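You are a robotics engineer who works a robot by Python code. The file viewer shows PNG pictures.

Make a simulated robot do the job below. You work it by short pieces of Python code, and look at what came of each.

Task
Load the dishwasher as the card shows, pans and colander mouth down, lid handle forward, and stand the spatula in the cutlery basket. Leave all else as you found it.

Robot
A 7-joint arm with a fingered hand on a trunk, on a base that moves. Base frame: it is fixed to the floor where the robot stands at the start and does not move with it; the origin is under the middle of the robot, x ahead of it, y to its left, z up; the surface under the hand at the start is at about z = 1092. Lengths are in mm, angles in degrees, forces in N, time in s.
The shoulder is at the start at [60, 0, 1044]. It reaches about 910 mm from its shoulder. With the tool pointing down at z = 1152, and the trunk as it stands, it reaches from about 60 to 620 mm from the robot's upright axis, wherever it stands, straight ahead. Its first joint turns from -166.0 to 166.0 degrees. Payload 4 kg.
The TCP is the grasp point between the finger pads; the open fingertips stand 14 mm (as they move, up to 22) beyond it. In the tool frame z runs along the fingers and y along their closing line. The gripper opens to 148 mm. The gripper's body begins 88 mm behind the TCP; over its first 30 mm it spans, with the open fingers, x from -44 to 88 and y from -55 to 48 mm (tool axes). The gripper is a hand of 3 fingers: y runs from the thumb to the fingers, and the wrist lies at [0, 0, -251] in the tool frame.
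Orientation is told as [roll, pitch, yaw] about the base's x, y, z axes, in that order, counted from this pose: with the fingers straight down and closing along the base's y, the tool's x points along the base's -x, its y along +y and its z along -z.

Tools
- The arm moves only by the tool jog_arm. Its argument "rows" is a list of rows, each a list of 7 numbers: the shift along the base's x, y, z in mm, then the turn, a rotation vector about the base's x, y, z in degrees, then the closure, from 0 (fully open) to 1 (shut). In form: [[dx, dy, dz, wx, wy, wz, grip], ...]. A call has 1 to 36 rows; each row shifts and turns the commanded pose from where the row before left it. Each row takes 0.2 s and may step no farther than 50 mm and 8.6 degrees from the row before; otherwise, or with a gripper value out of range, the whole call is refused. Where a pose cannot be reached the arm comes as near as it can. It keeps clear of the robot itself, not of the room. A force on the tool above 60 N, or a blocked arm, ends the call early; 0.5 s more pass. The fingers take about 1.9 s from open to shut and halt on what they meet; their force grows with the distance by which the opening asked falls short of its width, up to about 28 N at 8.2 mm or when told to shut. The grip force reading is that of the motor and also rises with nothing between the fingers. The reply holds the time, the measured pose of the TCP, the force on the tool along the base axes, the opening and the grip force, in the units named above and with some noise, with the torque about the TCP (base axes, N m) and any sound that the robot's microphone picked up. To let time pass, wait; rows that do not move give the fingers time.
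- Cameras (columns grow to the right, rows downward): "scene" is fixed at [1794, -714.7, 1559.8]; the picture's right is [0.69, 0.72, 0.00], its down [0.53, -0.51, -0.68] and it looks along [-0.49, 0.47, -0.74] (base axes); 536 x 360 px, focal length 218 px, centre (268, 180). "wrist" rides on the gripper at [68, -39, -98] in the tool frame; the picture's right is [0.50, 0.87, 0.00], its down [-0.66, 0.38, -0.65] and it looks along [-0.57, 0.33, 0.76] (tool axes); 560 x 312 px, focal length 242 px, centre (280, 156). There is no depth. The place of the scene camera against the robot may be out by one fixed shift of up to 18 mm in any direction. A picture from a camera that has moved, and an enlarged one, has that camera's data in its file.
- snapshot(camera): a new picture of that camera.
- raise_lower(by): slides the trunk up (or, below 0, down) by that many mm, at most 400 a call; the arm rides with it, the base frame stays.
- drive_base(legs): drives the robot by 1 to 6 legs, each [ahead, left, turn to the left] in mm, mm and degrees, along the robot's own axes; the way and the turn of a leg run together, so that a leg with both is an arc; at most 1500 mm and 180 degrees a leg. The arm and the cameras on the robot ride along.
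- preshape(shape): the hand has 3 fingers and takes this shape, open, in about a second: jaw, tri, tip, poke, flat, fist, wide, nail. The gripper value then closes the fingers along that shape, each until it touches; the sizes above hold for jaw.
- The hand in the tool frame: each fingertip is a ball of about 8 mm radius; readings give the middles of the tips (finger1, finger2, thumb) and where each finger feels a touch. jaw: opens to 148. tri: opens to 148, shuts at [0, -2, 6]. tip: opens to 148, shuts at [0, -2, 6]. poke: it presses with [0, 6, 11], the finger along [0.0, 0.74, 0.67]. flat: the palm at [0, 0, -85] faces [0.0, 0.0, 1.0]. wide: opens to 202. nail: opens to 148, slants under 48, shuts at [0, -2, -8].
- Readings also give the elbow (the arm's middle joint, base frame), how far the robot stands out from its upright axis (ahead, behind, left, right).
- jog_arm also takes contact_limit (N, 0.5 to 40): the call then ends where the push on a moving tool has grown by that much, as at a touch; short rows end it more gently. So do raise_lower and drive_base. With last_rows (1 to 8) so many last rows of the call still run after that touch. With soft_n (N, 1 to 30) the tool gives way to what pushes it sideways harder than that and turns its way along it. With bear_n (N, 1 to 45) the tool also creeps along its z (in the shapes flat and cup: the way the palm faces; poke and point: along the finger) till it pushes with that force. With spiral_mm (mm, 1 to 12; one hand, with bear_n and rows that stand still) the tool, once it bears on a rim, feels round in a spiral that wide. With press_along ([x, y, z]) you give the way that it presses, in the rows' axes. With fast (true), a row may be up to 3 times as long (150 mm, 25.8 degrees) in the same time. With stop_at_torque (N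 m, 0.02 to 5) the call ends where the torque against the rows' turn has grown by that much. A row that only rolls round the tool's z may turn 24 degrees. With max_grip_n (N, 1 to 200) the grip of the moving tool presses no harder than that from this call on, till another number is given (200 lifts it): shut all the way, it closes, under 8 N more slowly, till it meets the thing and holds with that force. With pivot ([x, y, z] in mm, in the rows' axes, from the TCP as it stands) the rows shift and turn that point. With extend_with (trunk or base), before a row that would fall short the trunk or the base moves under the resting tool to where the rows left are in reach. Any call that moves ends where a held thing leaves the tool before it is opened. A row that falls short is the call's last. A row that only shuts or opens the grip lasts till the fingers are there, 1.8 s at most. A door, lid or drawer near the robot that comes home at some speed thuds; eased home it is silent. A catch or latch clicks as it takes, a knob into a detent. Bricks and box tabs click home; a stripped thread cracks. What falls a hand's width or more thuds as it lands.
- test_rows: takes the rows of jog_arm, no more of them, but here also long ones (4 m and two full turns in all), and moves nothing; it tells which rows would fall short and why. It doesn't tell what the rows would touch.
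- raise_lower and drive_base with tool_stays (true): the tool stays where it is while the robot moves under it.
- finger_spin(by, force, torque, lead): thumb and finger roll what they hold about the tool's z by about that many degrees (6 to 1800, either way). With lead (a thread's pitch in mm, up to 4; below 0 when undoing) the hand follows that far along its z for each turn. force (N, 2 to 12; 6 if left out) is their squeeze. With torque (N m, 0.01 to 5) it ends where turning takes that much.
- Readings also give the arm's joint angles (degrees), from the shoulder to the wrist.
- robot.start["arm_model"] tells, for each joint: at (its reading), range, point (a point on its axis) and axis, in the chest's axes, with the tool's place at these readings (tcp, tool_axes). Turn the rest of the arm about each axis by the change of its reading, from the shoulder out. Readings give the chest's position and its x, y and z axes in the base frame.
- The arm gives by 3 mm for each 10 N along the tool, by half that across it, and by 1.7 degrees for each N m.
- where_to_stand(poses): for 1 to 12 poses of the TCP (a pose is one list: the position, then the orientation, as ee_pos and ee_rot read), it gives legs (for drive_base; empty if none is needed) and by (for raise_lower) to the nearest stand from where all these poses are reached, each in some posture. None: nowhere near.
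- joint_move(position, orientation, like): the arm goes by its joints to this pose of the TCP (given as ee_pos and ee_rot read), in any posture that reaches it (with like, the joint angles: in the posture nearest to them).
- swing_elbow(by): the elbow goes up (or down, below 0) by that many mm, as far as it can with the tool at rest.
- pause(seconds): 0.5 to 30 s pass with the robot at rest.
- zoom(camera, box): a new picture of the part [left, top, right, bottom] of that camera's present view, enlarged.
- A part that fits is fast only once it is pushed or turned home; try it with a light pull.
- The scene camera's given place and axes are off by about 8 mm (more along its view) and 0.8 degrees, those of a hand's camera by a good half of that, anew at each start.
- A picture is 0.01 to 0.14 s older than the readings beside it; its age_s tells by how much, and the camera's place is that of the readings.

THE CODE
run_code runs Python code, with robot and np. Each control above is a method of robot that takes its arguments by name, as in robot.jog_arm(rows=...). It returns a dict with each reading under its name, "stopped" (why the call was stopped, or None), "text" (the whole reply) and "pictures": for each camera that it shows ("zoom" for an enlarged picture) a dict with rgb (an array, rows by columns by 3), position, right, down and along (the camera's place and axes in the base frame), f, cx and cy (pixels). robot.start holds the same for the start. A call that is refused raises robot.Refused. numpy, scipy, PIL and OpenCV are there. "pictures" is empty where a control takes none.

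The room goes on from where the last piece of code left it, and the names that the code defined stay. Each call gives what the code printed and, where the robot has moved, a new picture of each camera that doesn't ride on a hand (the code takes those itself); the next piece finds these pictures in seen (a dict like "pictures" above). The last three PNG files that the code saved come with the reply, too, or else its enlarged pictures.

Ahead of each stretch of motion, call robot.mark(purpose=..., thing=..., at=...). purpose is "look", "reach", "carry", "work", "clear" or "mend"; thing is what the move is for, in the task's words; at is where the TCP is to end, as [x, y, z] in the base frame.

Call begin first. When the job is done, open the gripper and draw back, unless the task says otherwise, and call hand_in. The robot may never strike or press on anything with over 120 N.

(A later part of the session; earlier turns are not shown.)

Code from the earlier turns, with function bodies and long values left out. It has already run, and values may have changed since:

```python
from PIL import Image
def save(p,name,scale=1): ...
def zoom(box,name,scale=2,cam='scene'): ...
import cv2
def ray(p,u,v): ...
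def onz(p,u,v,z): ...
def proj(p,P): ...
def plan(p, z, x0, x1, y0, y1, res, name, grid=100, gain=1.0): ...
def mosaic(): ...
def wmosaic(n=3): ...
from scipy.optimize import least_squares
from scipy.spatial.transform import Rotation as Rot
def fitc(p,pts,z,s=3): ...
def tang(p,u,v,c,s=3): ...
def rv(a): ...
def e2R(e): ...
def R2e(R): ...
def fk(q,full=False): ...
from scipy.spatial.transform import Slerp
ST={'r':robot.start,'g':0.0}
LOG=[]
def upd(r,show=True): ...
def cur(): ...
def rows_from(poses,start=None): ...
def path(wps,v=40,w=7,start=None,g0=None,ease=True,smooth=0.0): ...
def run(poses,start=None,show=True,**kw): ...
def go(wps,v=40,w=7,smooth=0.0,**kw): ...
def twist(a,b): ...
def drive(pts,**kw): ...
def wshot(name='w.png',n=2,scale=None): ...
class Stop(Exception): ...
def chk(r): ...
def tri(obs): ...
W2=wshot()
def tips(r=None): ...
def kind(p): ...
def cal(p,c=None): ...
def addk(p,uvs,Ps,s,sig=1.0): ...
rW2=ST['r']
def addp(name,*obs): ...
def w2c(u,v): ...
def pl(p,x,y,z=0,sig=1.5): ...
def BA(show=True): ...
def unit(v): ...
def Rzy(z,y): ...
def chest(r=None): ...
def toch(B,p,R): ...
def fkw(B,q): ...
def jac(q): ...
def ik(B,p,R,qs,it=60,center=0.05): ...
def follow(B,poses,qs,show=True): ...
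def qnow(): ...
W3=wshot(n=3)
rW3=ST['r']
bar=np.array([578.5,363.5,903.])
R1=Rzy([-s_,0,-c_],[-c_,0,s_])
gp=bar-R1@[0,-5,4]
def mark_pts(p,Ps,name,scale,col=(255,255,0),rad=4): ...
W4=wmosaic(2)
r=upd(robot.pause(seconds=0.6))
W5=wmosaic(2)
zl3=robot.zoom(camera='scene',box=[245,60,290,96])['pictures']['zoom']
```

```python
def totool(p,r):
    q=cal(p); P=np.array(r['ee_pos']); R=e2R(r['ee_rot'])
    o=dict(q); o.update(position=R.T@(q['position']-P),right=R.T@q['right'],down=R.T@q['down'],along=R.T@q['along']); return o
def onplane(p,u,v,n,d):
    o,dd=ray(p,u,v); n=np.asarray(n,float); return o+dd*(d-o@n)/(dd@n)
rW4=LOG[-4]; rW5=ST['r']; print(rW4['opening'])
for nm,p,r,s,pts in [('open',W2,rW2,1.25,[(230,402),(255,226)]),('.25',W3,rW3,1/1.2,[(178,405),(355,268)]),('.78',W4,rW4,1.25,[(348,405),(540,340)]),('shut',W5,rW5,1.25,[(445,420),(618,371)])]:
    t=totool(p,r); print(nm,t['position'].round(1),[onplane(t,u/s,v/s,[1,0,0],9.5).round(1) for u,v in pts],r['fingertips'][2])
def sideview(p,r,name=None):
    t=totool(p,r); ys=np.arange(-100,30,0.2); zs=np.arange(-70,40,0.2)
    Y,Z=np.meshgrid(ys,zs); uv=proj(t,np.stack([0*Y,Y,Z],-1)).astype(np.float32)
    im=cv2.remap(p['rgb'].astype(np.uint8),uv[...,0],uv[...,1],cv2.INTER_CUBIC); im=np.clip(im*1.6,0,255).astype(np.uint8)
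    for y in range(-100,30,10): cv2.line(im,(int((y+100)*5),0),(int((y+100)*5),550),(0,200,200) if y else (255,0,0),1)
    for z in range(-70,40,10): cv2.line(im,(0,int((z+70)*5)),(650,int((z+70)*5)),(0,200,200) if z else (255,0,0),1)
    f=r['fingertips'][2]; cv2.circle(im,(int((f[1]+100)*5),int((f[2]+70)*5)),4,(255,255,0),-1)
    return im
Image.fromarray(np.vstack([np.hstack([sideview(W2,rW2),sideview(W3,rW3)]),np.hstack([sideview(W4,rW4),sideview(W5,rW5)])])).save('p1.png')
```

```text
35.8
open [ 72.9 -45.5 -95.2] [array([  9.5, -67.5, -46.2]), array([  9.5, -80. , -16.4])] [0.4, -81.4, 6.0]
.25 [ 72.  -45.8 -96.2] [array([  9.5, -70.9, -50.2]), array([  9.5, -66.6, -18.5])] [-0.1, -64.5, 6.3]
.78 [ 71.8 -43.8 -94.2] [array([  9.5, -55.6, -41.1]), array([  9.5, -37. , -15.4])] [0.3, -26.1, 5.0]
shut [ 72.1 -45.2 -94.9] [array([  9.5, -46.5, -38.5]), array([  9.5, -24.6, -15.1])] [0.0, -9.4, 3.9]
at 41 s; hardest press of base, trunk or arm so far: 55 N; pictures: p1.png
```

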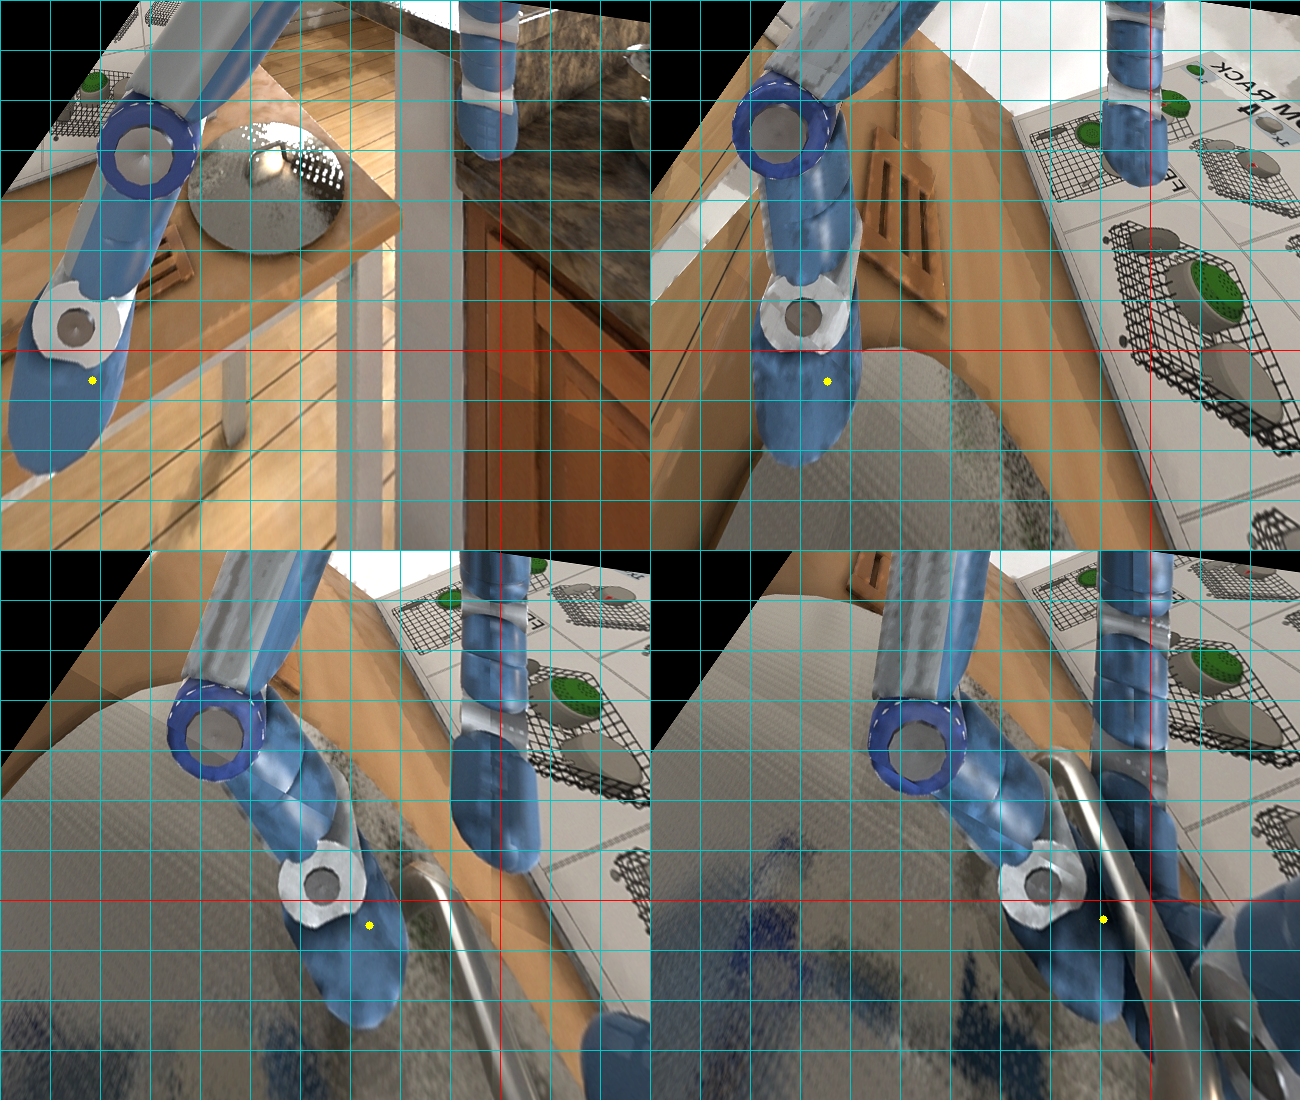

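```python
LID=np.array([[1.0,-25.1,36.5],[1,21.6,37.5],[-1.5,-30.4,10.7],[-1.5,29.6,11.9]])  # h1,h2,f1,f2 about the rim centre
def circ(c,R,rad,n=720):
    a=np.linspace(0,2*np.pi,n,endpoint=False); return c+np.c_[rad*np.cos(a),rad*np.sin(a),0*a]@R.T
def cdist(p,C,pts):
    q=cal(p); ok=(C-q['position'])@q['along']>5; uv=proj(q,C[ok]); out=[]
    for t in np.asarray(pts,float):
        d=np.linalg.norm(uv-t,axis=1); i=d.argmin(); j=min(i+1,len(uv)-1); k=max(i-1,0); e=uv[j]-uv[k]; e/=np.linalg.norm(e)+1e-9
        out.append(e[0]*(t-uv[i])[1]-e[1]*(t-uv[i])[0])
    return np.array(out)
def res(x):
    c=x[:3]; R=rv(x[3:]); P=LID@R.T+c; C=circ(c,R,107.5)
    return np.r_[(proj(cal(W5),P[:3])-np.array([(738,295),(628,470),(682,205)])/1.25).ravel()/3,
      (proj(cal(zl3),P[[0,2]])-np.array([(404,478),(397,568)])/2.5).ravel()/3,
      cdist(W5,C,np.array([(35,543),(140,565),(300,570),(830,287),(900,180),(945,75),(965,5)])/1.25),
      cdist(zl3,C,np.array([(842,575),(780,495),(660,455),(300,460),(760,680),(560,738)])/2.5)/2]
o=least_squares(res,[578,365,872,0,0,0]); print(o.x.round(1),o.cost)
p,R=cur(); b=o.x[:3]+rv(o.x[3:])@[0.5,0,38]
print('bar world',b.round(1),'tool',(R.T@(b-p)).round(1))
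wz=zoom([235,100,335,200],'z2.png',2.5,'wrist')
```

```text
[586.5 364.9 871.1   1.2  -0.9  -0.7] 12.961872713276025
bar world [586.4 364.1 909.1] tool [-0.1 -8.1 -5.7]
at 41 s; hardest press of base, trunk or arm so far: 55 N; pictures: z2.png
```

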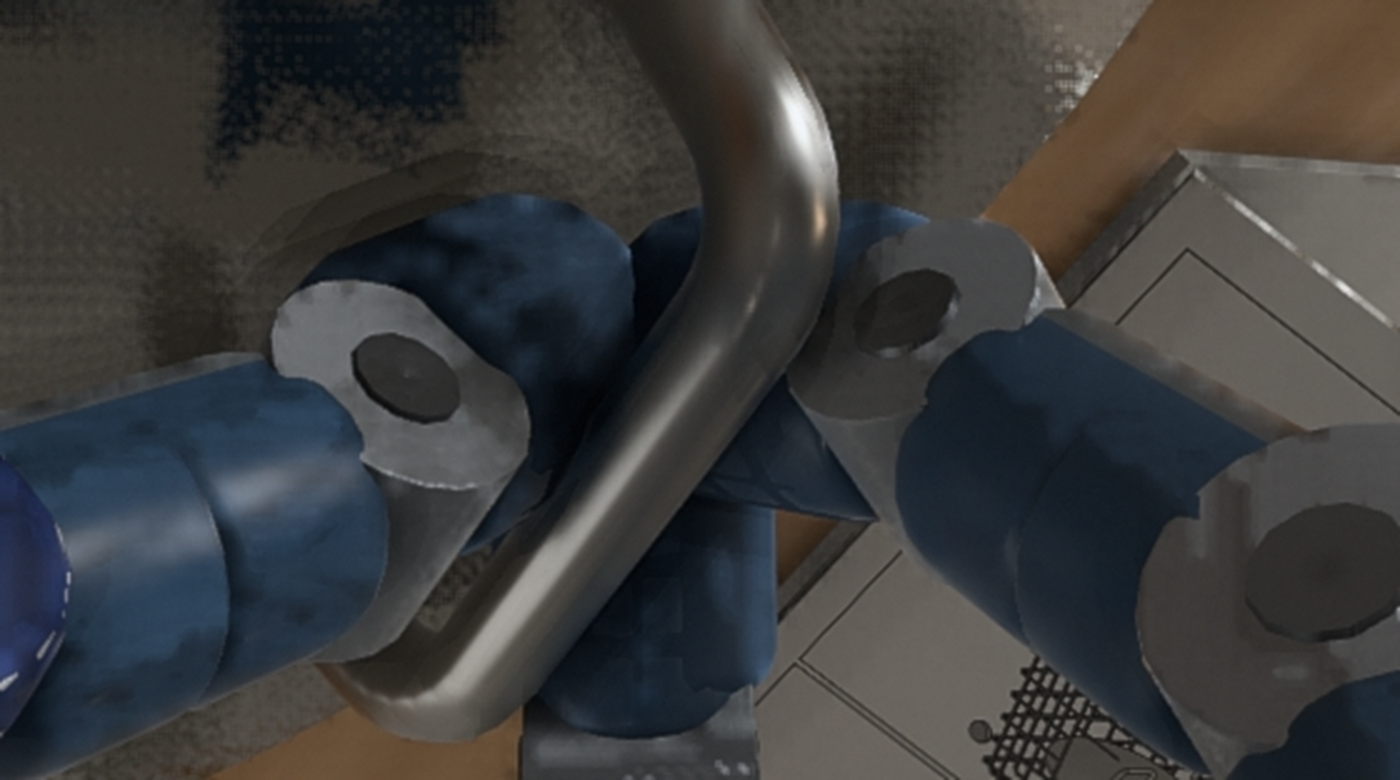

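```python
p,R=cur()
robot.mark(purpose='mend',thing='lid',at=[746,365,870])
pa=p+[56,0,-6.5]
chk(go([(p+[20,0,2],R,1.0),(pa+[-4,0,6],R,1.0),(pa,R,1.0)],v=14,smooth=0.5))
be=np.radians(5); R3=Rzy([-np.cos(be),0,-np.sin(be)],[0,0,1])
Rm=Slerp([0,1],Rot.from_matrix([R,R3]))(0.55).as_matrix()
P=[(pa,R,0.86),(pa,R,0.86)]
P+=path([(pa-R[:,2]*14+[0,0,2],R,0.85),(pa-R[:,2]*42,R,0.8)],v=14,start=(pa,R),g0=0.86,ease=False)
P+=path([([770,365,925],Rm,0.72),([800,365,874],R3,0.72)],v=35,w=7.5,start=P[-1][:2],g0=0.8,smooth=0.8)
follow(chest(),P,qnow())
chk(run(P))
W6=wshot()
zl4=zoom([250,62,310,108],'z1.png',2.5)
```

```text
t 42.7 stop None pos [632.2, 363.3, 903.5] rot [38.0, 0.0, 90.3] F [0.6, 0.7, 0.2] M [-0.01, 0.01, 0.02] open 5.0 gf 28.0
   q [-21.0, 52.3, -30.7, 73.0, 4.8, 26.8, 33.4] base [1317.4, 707.6, -151.0] chest z 1045.0 out [789.0, 347.0, 339.0, 311.0]
   extra {"joints allow a turn about the tool's z of": [170.0, -250.0], 'hardest press of base, trunk or arm so far': '55 N', 'stops so far': 2}
worst 0.0 end [-86. 104. -73. 117.  47.  -7.  63.] min [-86.  45. -73.  73.  -1. -11.  34.] max [-21. 104. -31. 119.  47.  28.  63.] elbow [1370.  366.  953.]
t 46.6 stop None pos [801.6, 364.7, 873.0] rot [85.2, 0.3, 90.0] F [-0.1, -0.5, 0.1] M [0.0, 0.01, -0.03] open 40.9 gf 0.1
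   q [-86.2, 105.7, -74.2, 117.2, 37.0, -5.4, 74.1] base [1317.4, 707.6, -151.0] chest z 1045.0 out [647.0, 347.0, 395.0, 311.0]
   extra {"joints allow a turn about the tool's z of": [170.0, -360.0], 'hardest press of base, trunk or arm so far': '55 N', 'stops so far': 2}
at 47 s; hardest press of base, trunk or arm so far: 55 N; pictures: scene, w.png, z1.png
```

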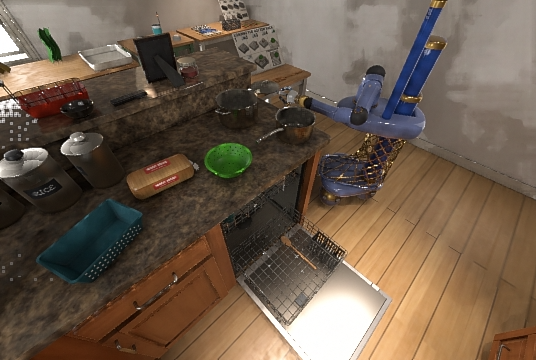

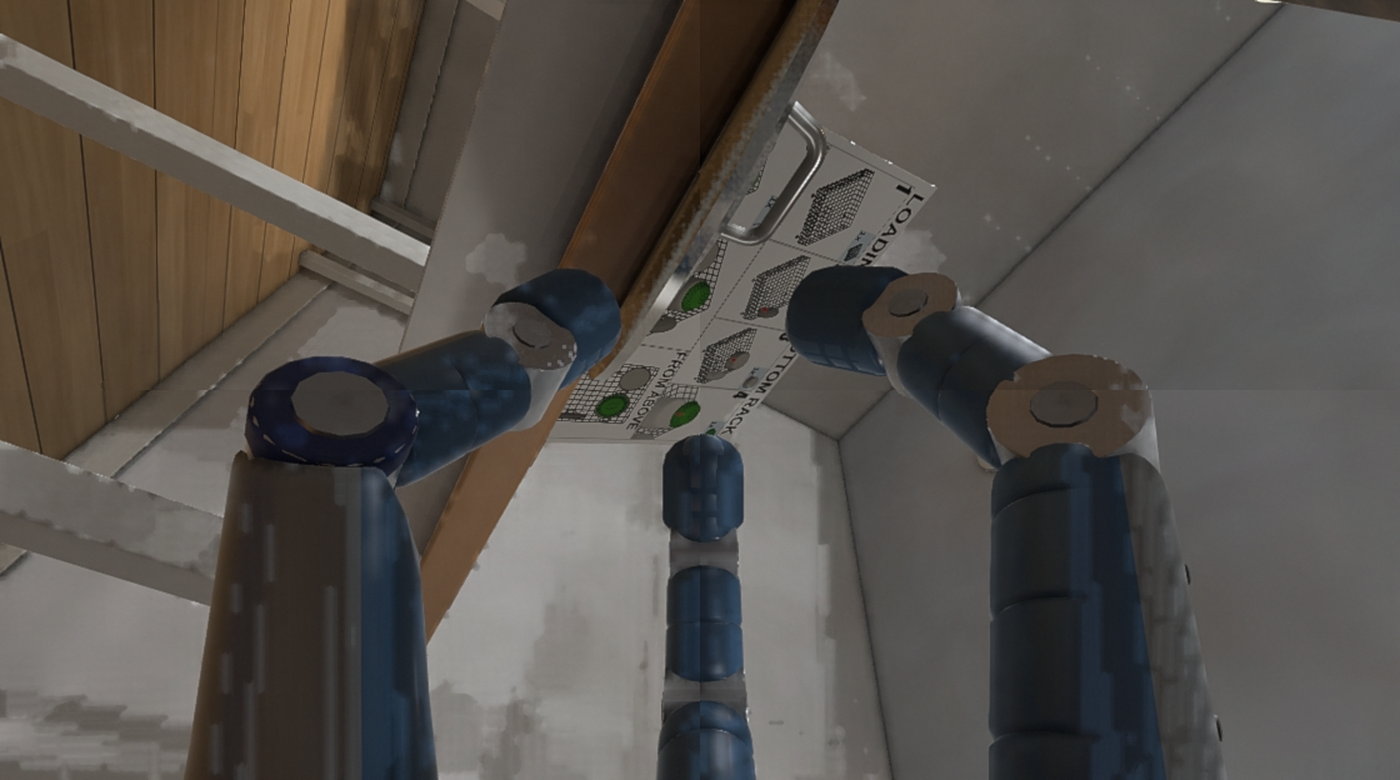

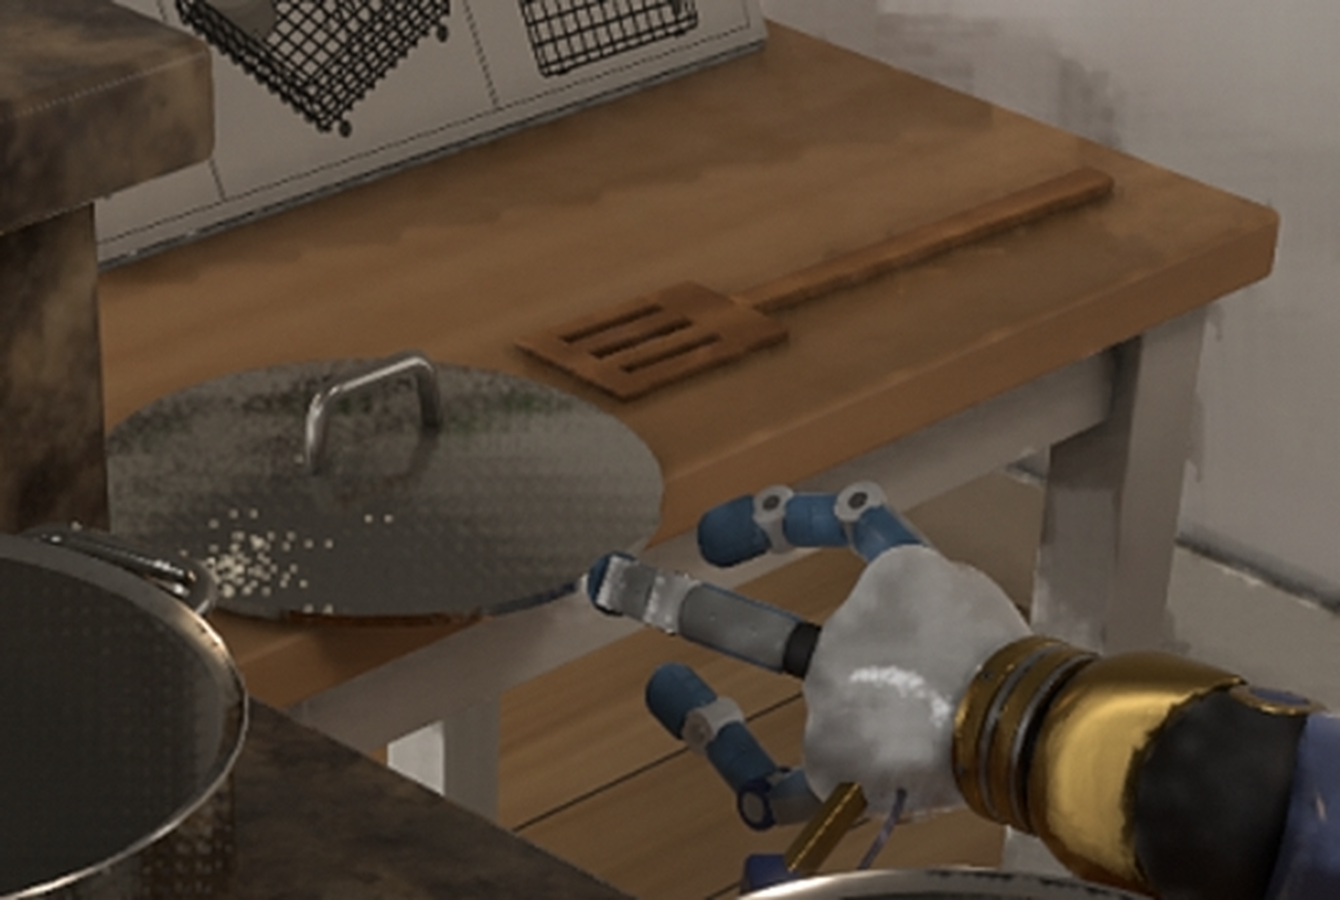

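```python
print(fitc(cal(zl4),[(663,495),(600,412),(470,366),(300,362),(160,402),(110,470),(330,614),(480,608)],865,s=2.5))
C=circ(np.array([642,364.5,865]),np.eye(3),107.5,90)
mark_pts(W6,np.r_[C,C-[0,0,7],LID+[642,364.5,865]],'w.png',1.25,rad=2)
mark_pts(zl4,np.r_[C,LID+[642,364.5,865]],'z1.png',2.5,rad=2)
p,R=cur()
gp=np.array([746,364.5,868.])
P=path([(gp,R3,0.72)],v=20)
follow(chest(),P,qnow())
def arc(p,R,piv,axis,ang,n,g,extra=None):
    out=[]
    wt=np.ones(n); wt[0]=wt[-1]=0.5; S=np.cumsum(wt)/wt.sum()
    for s in S:
        Q=rv(unit(axis)*ang*s); out.append((piv+Q@(p-piv)+(np.asarray(extra)*s if extra is not None else 0),Q@R,g))
    return out
PA=path([(gp+[0,0,25],rv([0,-6,0])@R3,1),([740,400,1010],rv([0,-40,0])@R3,1),([790,450,1130],rv([0,-70,0])@R3,1)],start=(gp,R3),g0=1)
follow(chest(),P+PA,qnow())
```

```text
(array([645.4, 366.1]), np.float64(212.5), np.float64(2.66))
worst 0.0 end [-75. 103. -74. 110.  48. -10.  59.] min [-84. 103. -74. 110.  40. -10.  59.] max [-75. 106. -74. 116.  48.  -6.  71.] elbow [1314.  352.  958.]
worst 0.0 end [-31.  24. -47.  74.  13.  75.  16.] min [-84.  24. -74.  74.   8. -15.  16.] max [-31. 106. -47. 116.  48.  75.  71.] elbow [1163.  549. 1342.]
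at 47 s; hardest press of base, trunk or arm so far: 55 N; pictures: w.png, z1.png
```

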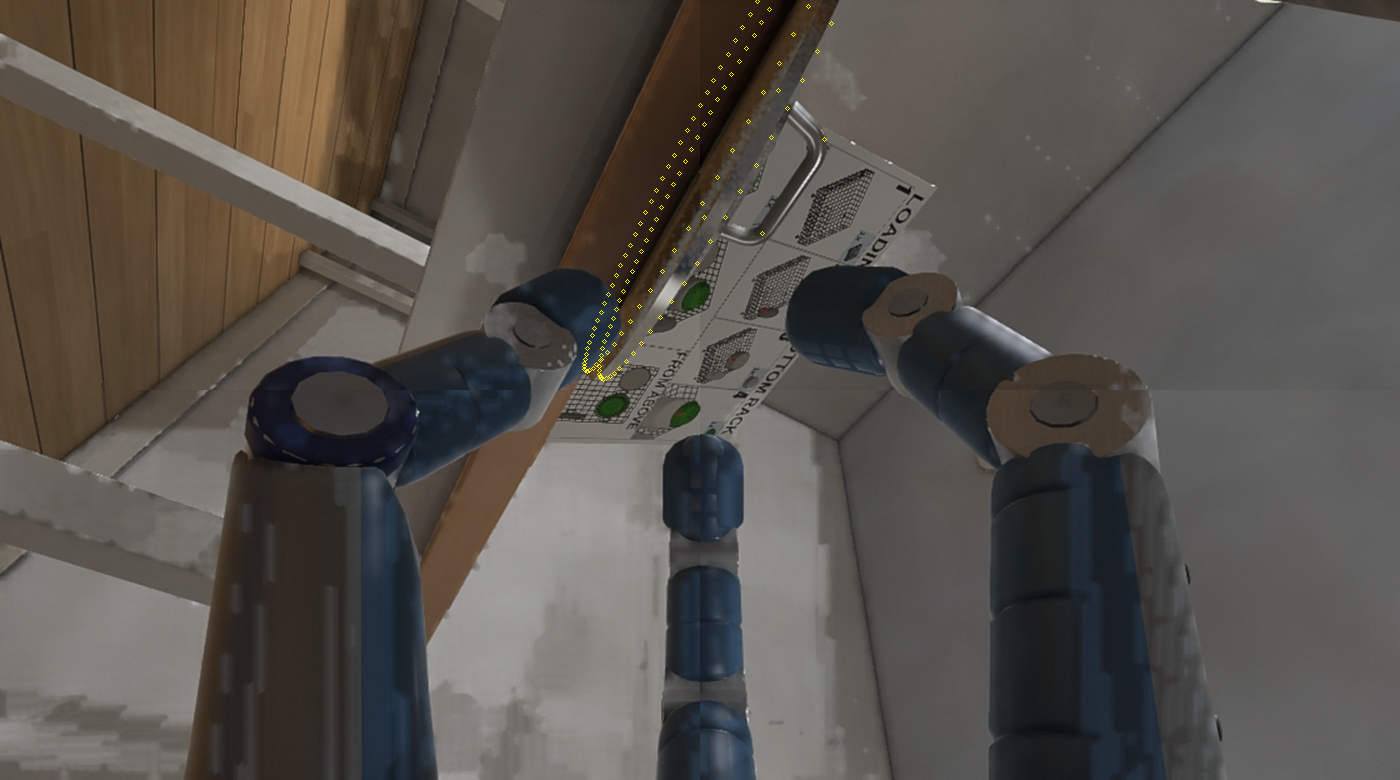

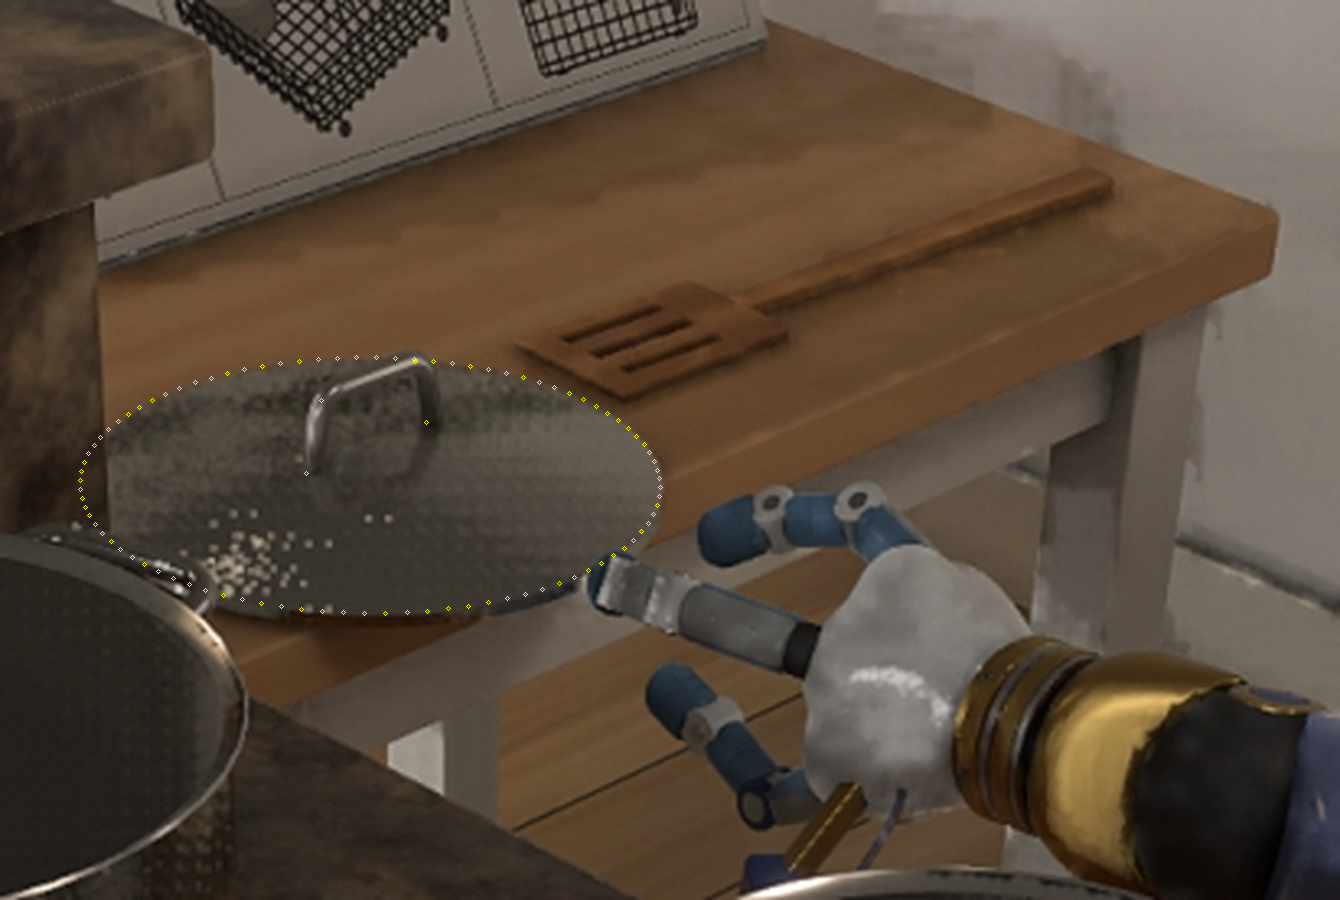

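```python
robot.mark(purpose='reach',thing='lid',at=[744,365,868])
gp=np.array([744,364.5,867.5])
chk(go([(gp+[25,0,0.5],R3,0.72),(gp,R3,0.74)],v=18))
r=upd(robot.jog_arm(rows=[[0,0,0,0,0,0,1.0]]*3,max_grip_n=20)); ST['g']=1.0
print(r['text'])
W7=wshot()
zl4=zoom([250,62,310,108],'z1.png',2.5)
```

```text
t 48.0 stop None pos [743.3, 364.1, 869.4] rot [84.7, -0.2, 89.8] F [-0.1, -0.3, -0.4] M [0.01, -0.06, 0.01] open 38.5 gf 0.1
   q [-75.4, 105.5, -76.1, 109.3, 35.7, -7.9, 72.6] base [1317.4, 707.6, -151.0] chest z 1045.0 out [697.0, 347.0, 378.0, 311.0]
   extra {"joints allow a turn about the tool's z of": [260.0, -340.0], 'hardest press of base, trunk or arm so far': '55 N', 'stops so far': 2}
t 50.5 stop None pos [743.6, 363.9, 869.7] rot [85.3, -0.1, 90.0] F [-0.4, -0.2, 4.1] M [0.0, 0.17, -0.01] open 10.1 gf 19.9
   q [-75.5, 106.1, -76.4, 109.2, 36.1, -7.8, 72.8] base [1317.4, 707.6, -151.0] chest z 1045.1 out [686.0, 347.0, 378.0, 311.0]
   extra {'mean force': [0.09, -0.05, 0.74], 'touch': [[3.9, 4.3, 9.0], [-2.1, 3.4, 9.3], [-0.2, -8.6, 6.3]], "joints allow a turn about the tool's z of": [260.0, -340.0], 'hardest press of base, trunk or arm so far': '55 N', 'stops so far': 2}
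time_s: 50.5
ee_pos: [743.6, 363.9, 869.7]
ee_rot: [85.3, -0.1, 90.0]
wrist_force: [-0.4, -0.2, 4.1]
mean force: [0.09, -0.05, 0.74]
moment: [0.0, 0.17, -0.01]
opening: 10.1
grip_force: 19.9
shape: jaw
fingertips: [[6.6, 6.9, 2.9], [-3.8, 6.6, 3.3], [-0.3, -12.8, 6.3]]
touch: [[3.9, 4.3, 9.0], [-2.1, 3.4, 9.3], [-0.2, -8.6, 6.3]]
joint angles: [-75.5, 106.1, -76.4, 109.2, 36.1, -7.8, 72.8]
elbow: [1317.0, 357.8, 941.3]
joints allow a turn about the tool's z of: [260.0, -340.0]
trunk travel left (down, up): [-479.0, 111.0]
robot x, y, heading: [1317.4, 707.6, -151.0]
stands out: [686.0, 347.0, 378.0, 311.0]
chest position: [1318.9, 704.4, 1045.1]
chest axes: [[-0.8726, -0.4884, 0.0002], [0.4884, -0.8726, -0.0001], [0.0003, 0.0, 1.0]]
hardest press of base, trunk or arm so far: 55 N
stops so far: 2
at 51 s; hardest press of base, trunk or arm so far: 55 N; pictures: scene, w.png, z1.png
```

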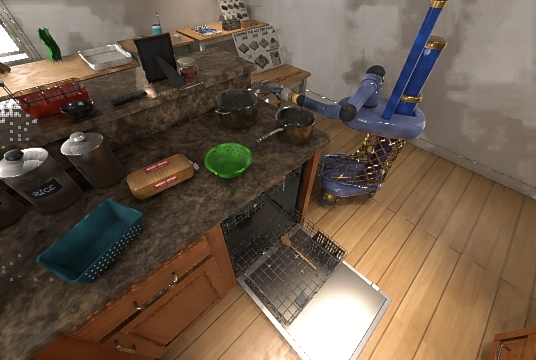

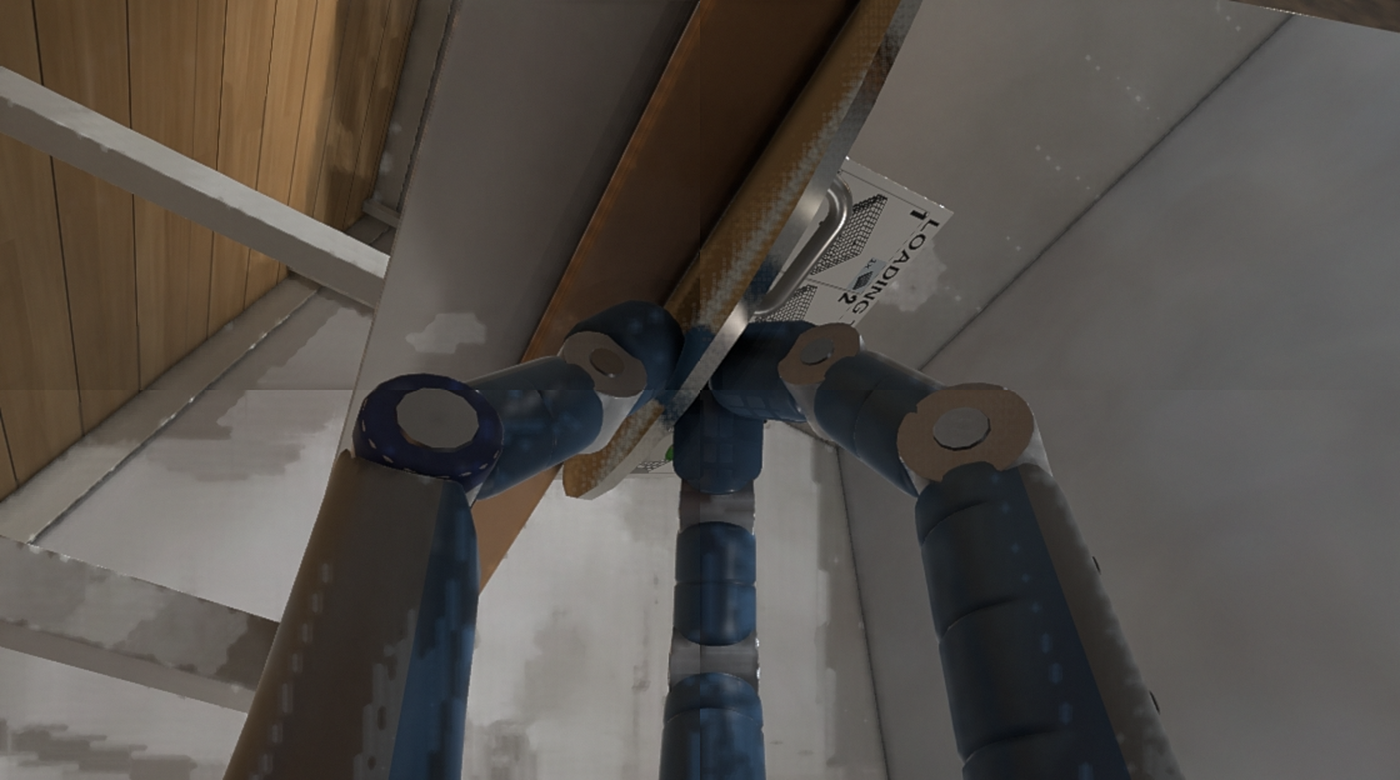

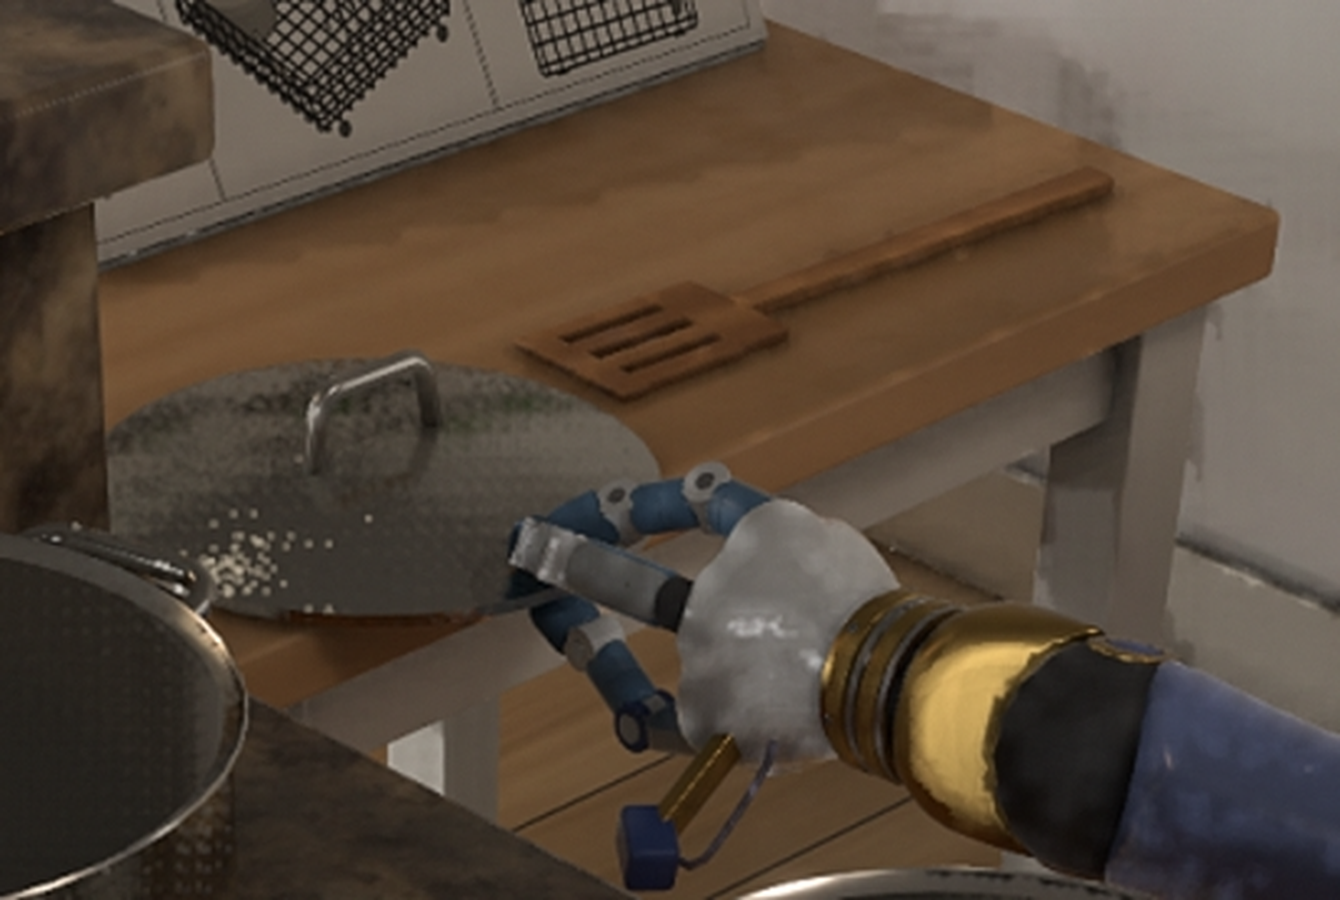

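```python
p,R=cur()
piv=np.array([537,365,858.])
W=[]
for a in (15,30,45,58):
    Q=rv([0,-a,0]); W.append((piv+Q@(p-piv)+[a*0.35,0,a*0.08],Q@R,1))
Rc=rv([0,0,12])@rv([0,-76,0])@R
W+=[([700,385,1095],rv([0,-70,0])@R,1),([800,430,1120],Rc,1),([900,475,1120],rv([0,0,10])@Rc,1)]
P=path(W,v=32,w=6.5,smooth=0.7)
Q=follow(chest(),P,qnow()); print(len(P),Q[::3].round(0))
robot.mark(purpose='carry',thing='lid',at=[1290,-104,410])
chk(run(P))
W8=wshot()
zl4=zoom([260,20,380,125],'z1.png',2.5)
```

```text
worst 0.0 end [-23.   3. -24.  96.   0.  72.   6.] min [-74.   3. -74.  41.   0. -13.   6.] max [-12.  98. -24. 112.  35.  82.  66.] elbow [1224.  644. 1380.]
20 [[-74.  98. -74. 111.  35. -11.  66.]
 [-63.  60. -67. 110.  15.  -5.  48.]
 [-43.  40. -50.  91.   6.  23.  36.]
 [-18.  45. -34.  54.  13.  61.  24.]
 [-13.  40. -29.  48.  14.  82.  19.]
 [-17.  24. -26.  70.   9.  79.  10.]
 [-23.   6. -25.  93.   1.  73.   6.]]
t 55.1 stop None pos [898.1, 476.3, 1118.3] rot [9.0, -0.5, 112.0] F [-0.1, -0.6, -2.2] M [0.0, -0.03, -0.02] open 9.3 gf 19.9
   q [-21.8, 3.2, -23.0, 95.7, 0.0, 72.5, 6.0] base [1317.4, 707.6, -151.0] chest z 1045.0 out [514.0, 347.0, 339.0, 311.0]
   extra {'touch': [None, [-7.2, -0.8, 4.6], [-1.9, -8.1, 6.2]], "joints allow a turn about the tool's z of": [160.0, -170.0], 'hardest press of base, trunk or arm so far': '55 N', 'stops so far': 2}
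at 55 s; hardest press of base, trunk or arm so far: 55 N; pictures: scene, w.png, z1.png
```

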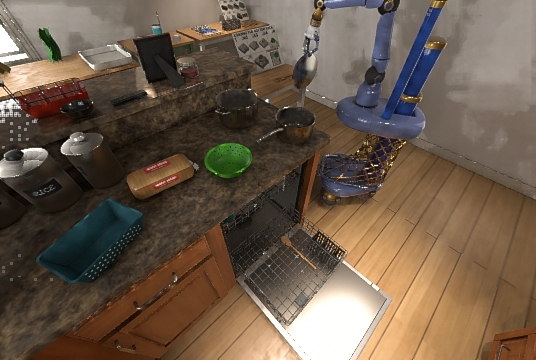

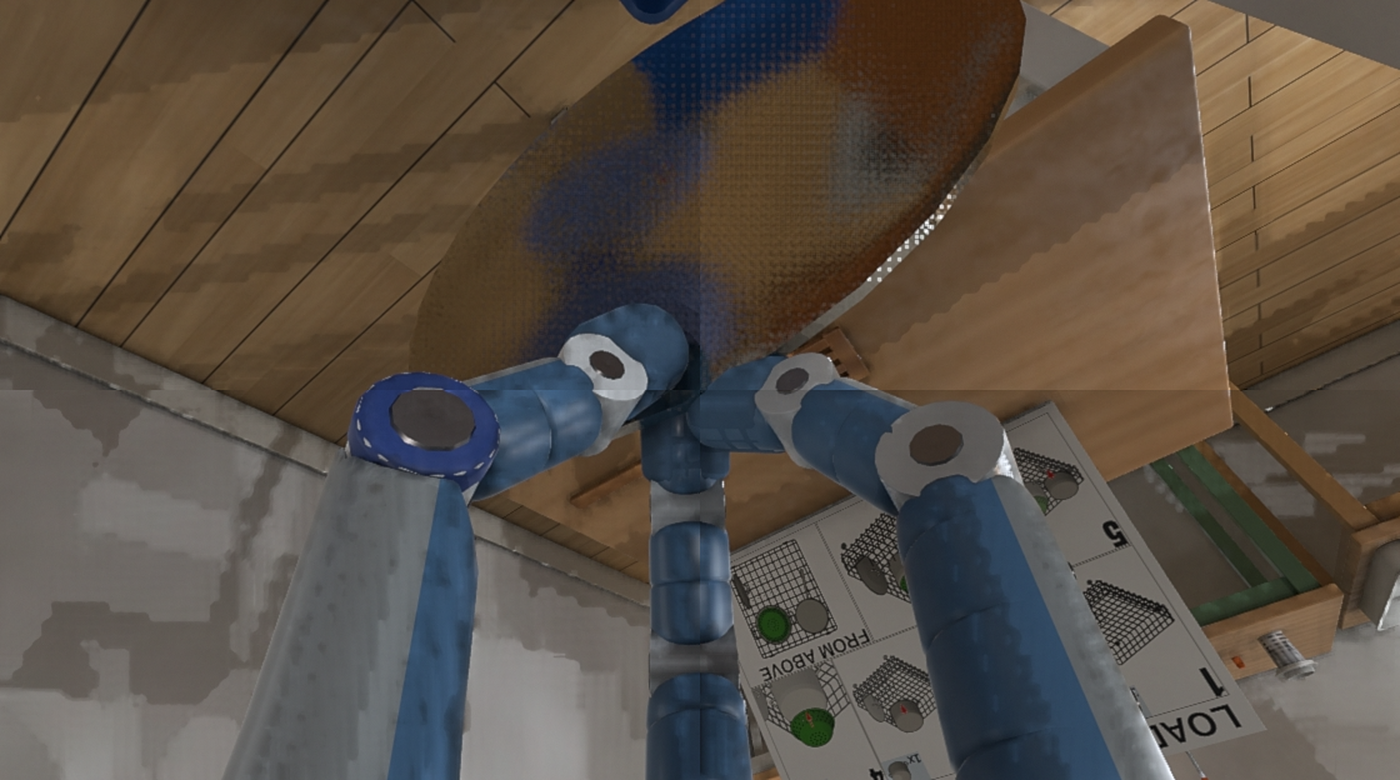

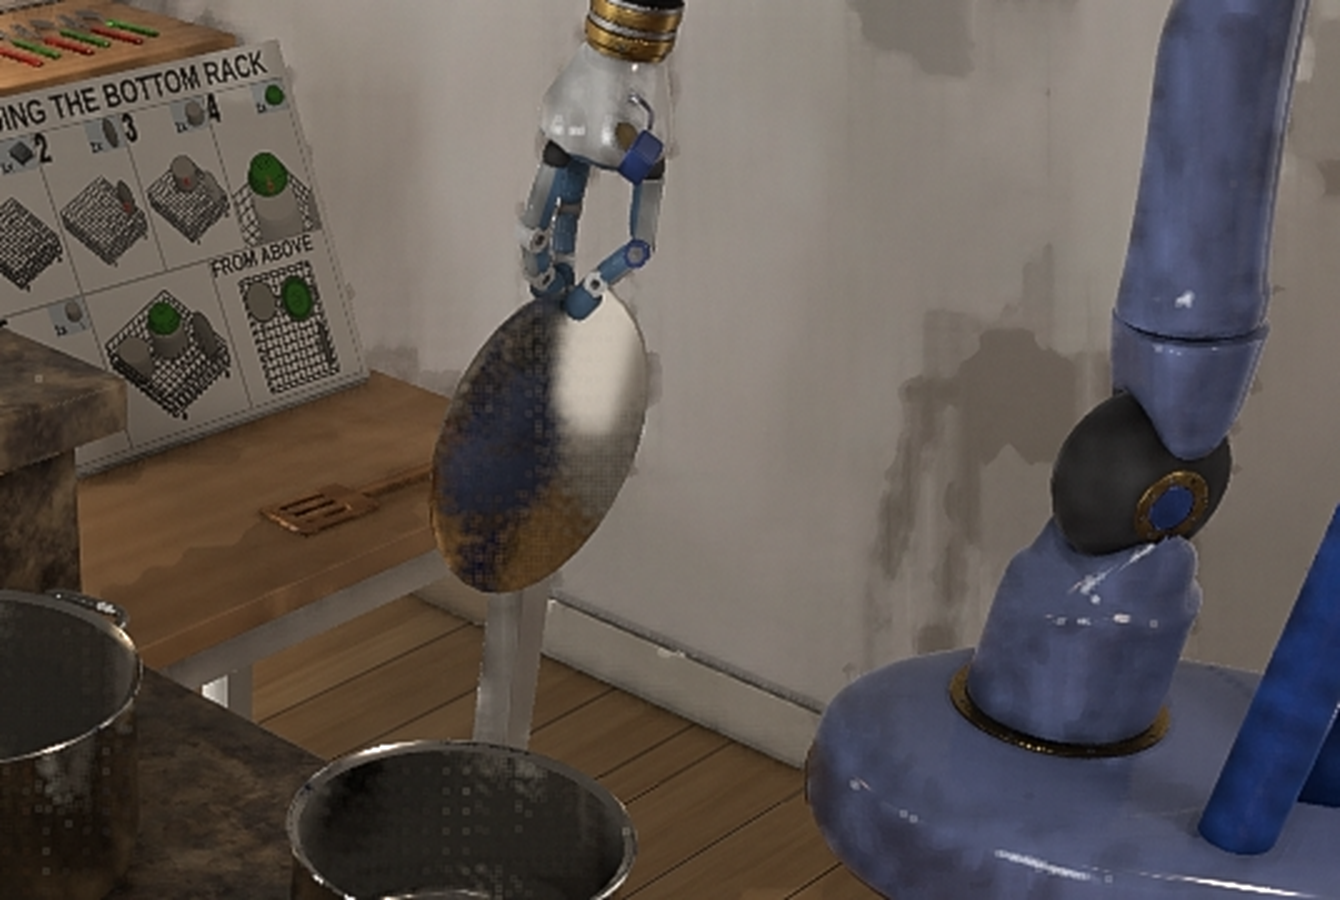

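```python
def fitdisc(obs,x0,rad,show=True):
    def res(x):
        C=circ(x[:3],x0[1]@rv([x[3],x[4],0]),rad)
        return np.concatenate([cdist(p,C,np.array(pts)/s)/sg for p,pts,s,sg in obs])
    o=least_squares(res,np.r_[x0[0],0,0],diff_step=None,x_scale=[1,1,1,.5,.5],loss='soft_l1'); Rn=x0[1]@rv([o.x[3],o.x[4],0])
    if show: print('centre',o.x[:3].round(1),'n',Rn[:,2].round(3),'rms',np.sqrt(np.mean(o.fun**2)).round(2))
    return o.x[:3],Rn
p,R=cur()
c,Rn=fitdisc([(W8,[(412,340),(435,265),(490,190),(570,105),(690,20),(1022,15),(1018,80),(960,180),(870,283),(790,337)],1.25,1.5),
 (zl4,[(432,500),(445,420),(490,345),(630,305),(649,370),(635,455),(580,550),(500,593),(450,570)],2.5,1)],(p+R[:,2]*105,R@rv([-90,0,0])),107.5)
ct=R.T@(c-p); print('tool',ct.round(1),(R.T@Rn[:,2]).round(3),'dist from pinch',np.linalg.norm(ct-[-3,-5,7]).round(1))
print(ST['r']['fingertips'])
wz=zoom([225,100,345,200],'z2.png',2.5,'wrist')
z=zoom([295,40,325,65],'z1.png',2)
```

```text
centre [ 901.8  476.3 1011.6] n [-0.991  0.134 -0.002] rms 1.18
tool [  2.3 -20.1 104.8] [-0.496  0.857  0.142] dist from pinch 99.1
[[-1.5, 6.5, 0.1], [-10.2, 0.3, 5.1], [-0.1, -12.9, 4.7]]
at 55 s; hardest press of base, trunk or arm so far: 55 N; pictures: z2.png, z1.png
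```

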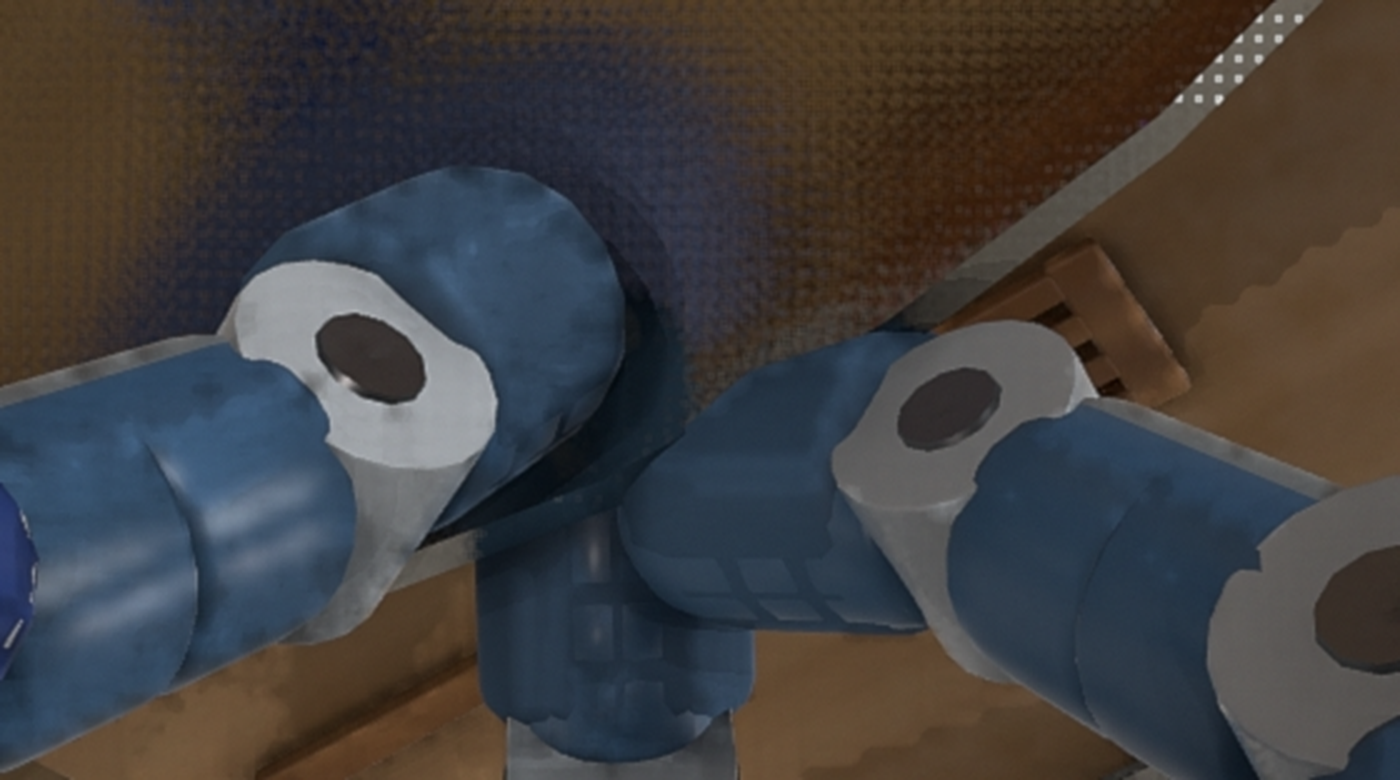

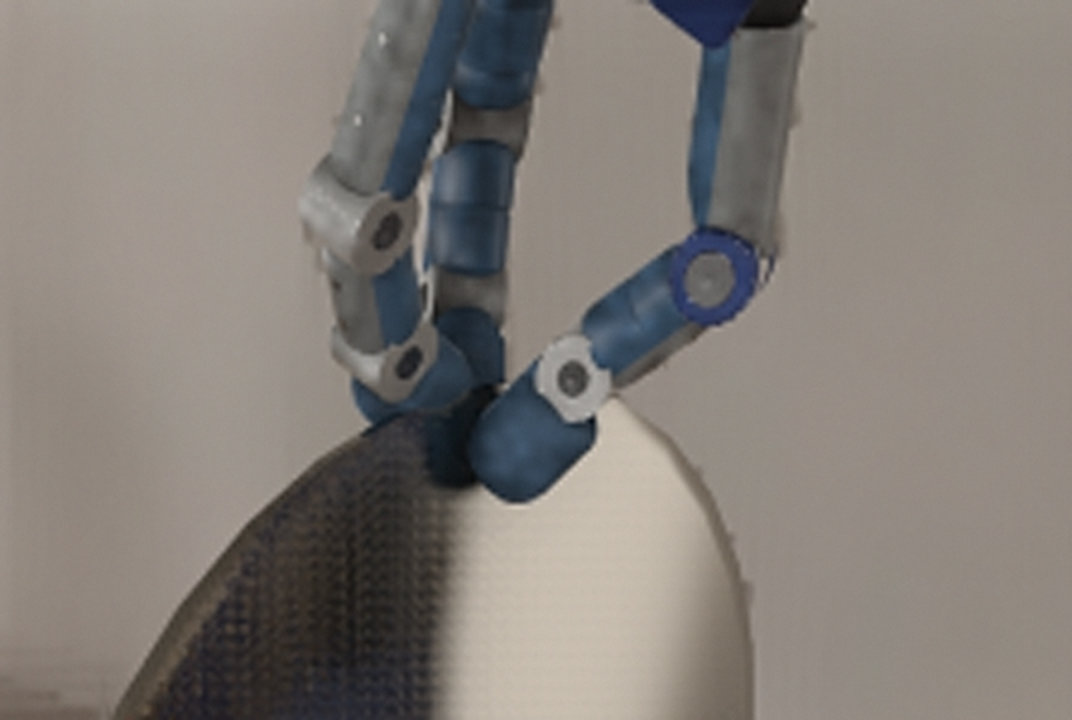

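```python
A=robot.zoom(camera='wrist',box=[300,0,440,140])['pictures']['zoom']
r=upd(robot.pause(seconds=3))
Bz=robot.zoom(camera='wrist',box=[300,0,440,140])['pictures']['zoom']
print(r['fingertips'])
g1=cv2.cvtColor(A['rgb'].astype(np.uint8),cv2.COLOR_RGB2GRAY); g2=cv2.cvtColor(Bz['rgb'].astype(np.uint8),cv2.COLOR_RGB2GRAY)
Image.fromarray(np.clip(np.dstack([g1,g2,g2])*1.8,0,255).astype(np.uint8)).resize((1400,780),Image.LANCZOS).save('d.png')
```

```text
t 58.1 stop None pos [898.1, 476.4, 1118.3] rot [8.8, -0.4, 112.1] F [0.7, 0.4, -2.7] M [0.0, -0.01, -0.03] open 9.4 gf 20.1
   q [-21.8, 3.3, -23.1, 95.6, 0.0, 72.6, 6.0] base [1317.4, 707.6, -151.0] chest z 1045.0 out [515.0, 347.0, 339.0, 311.0]
   extra {'mean force': [-0.02, -0.04, -2.79], 'touch': [None, [-5.9, 2.3, 5.0], [-1.6, -7.0, 4.7]], 'hardest press of base, trunk or arm so far': '55 N', 'stops so far': 2}
[[-1.0, 6.8, 0.0], [-8.9, 2.3, 4.8], [-0.2, -10.8, 5.3]]
at 58 s; hardest press of base, trunk or arm so far: 55 N; pictures: scene, d.png
```

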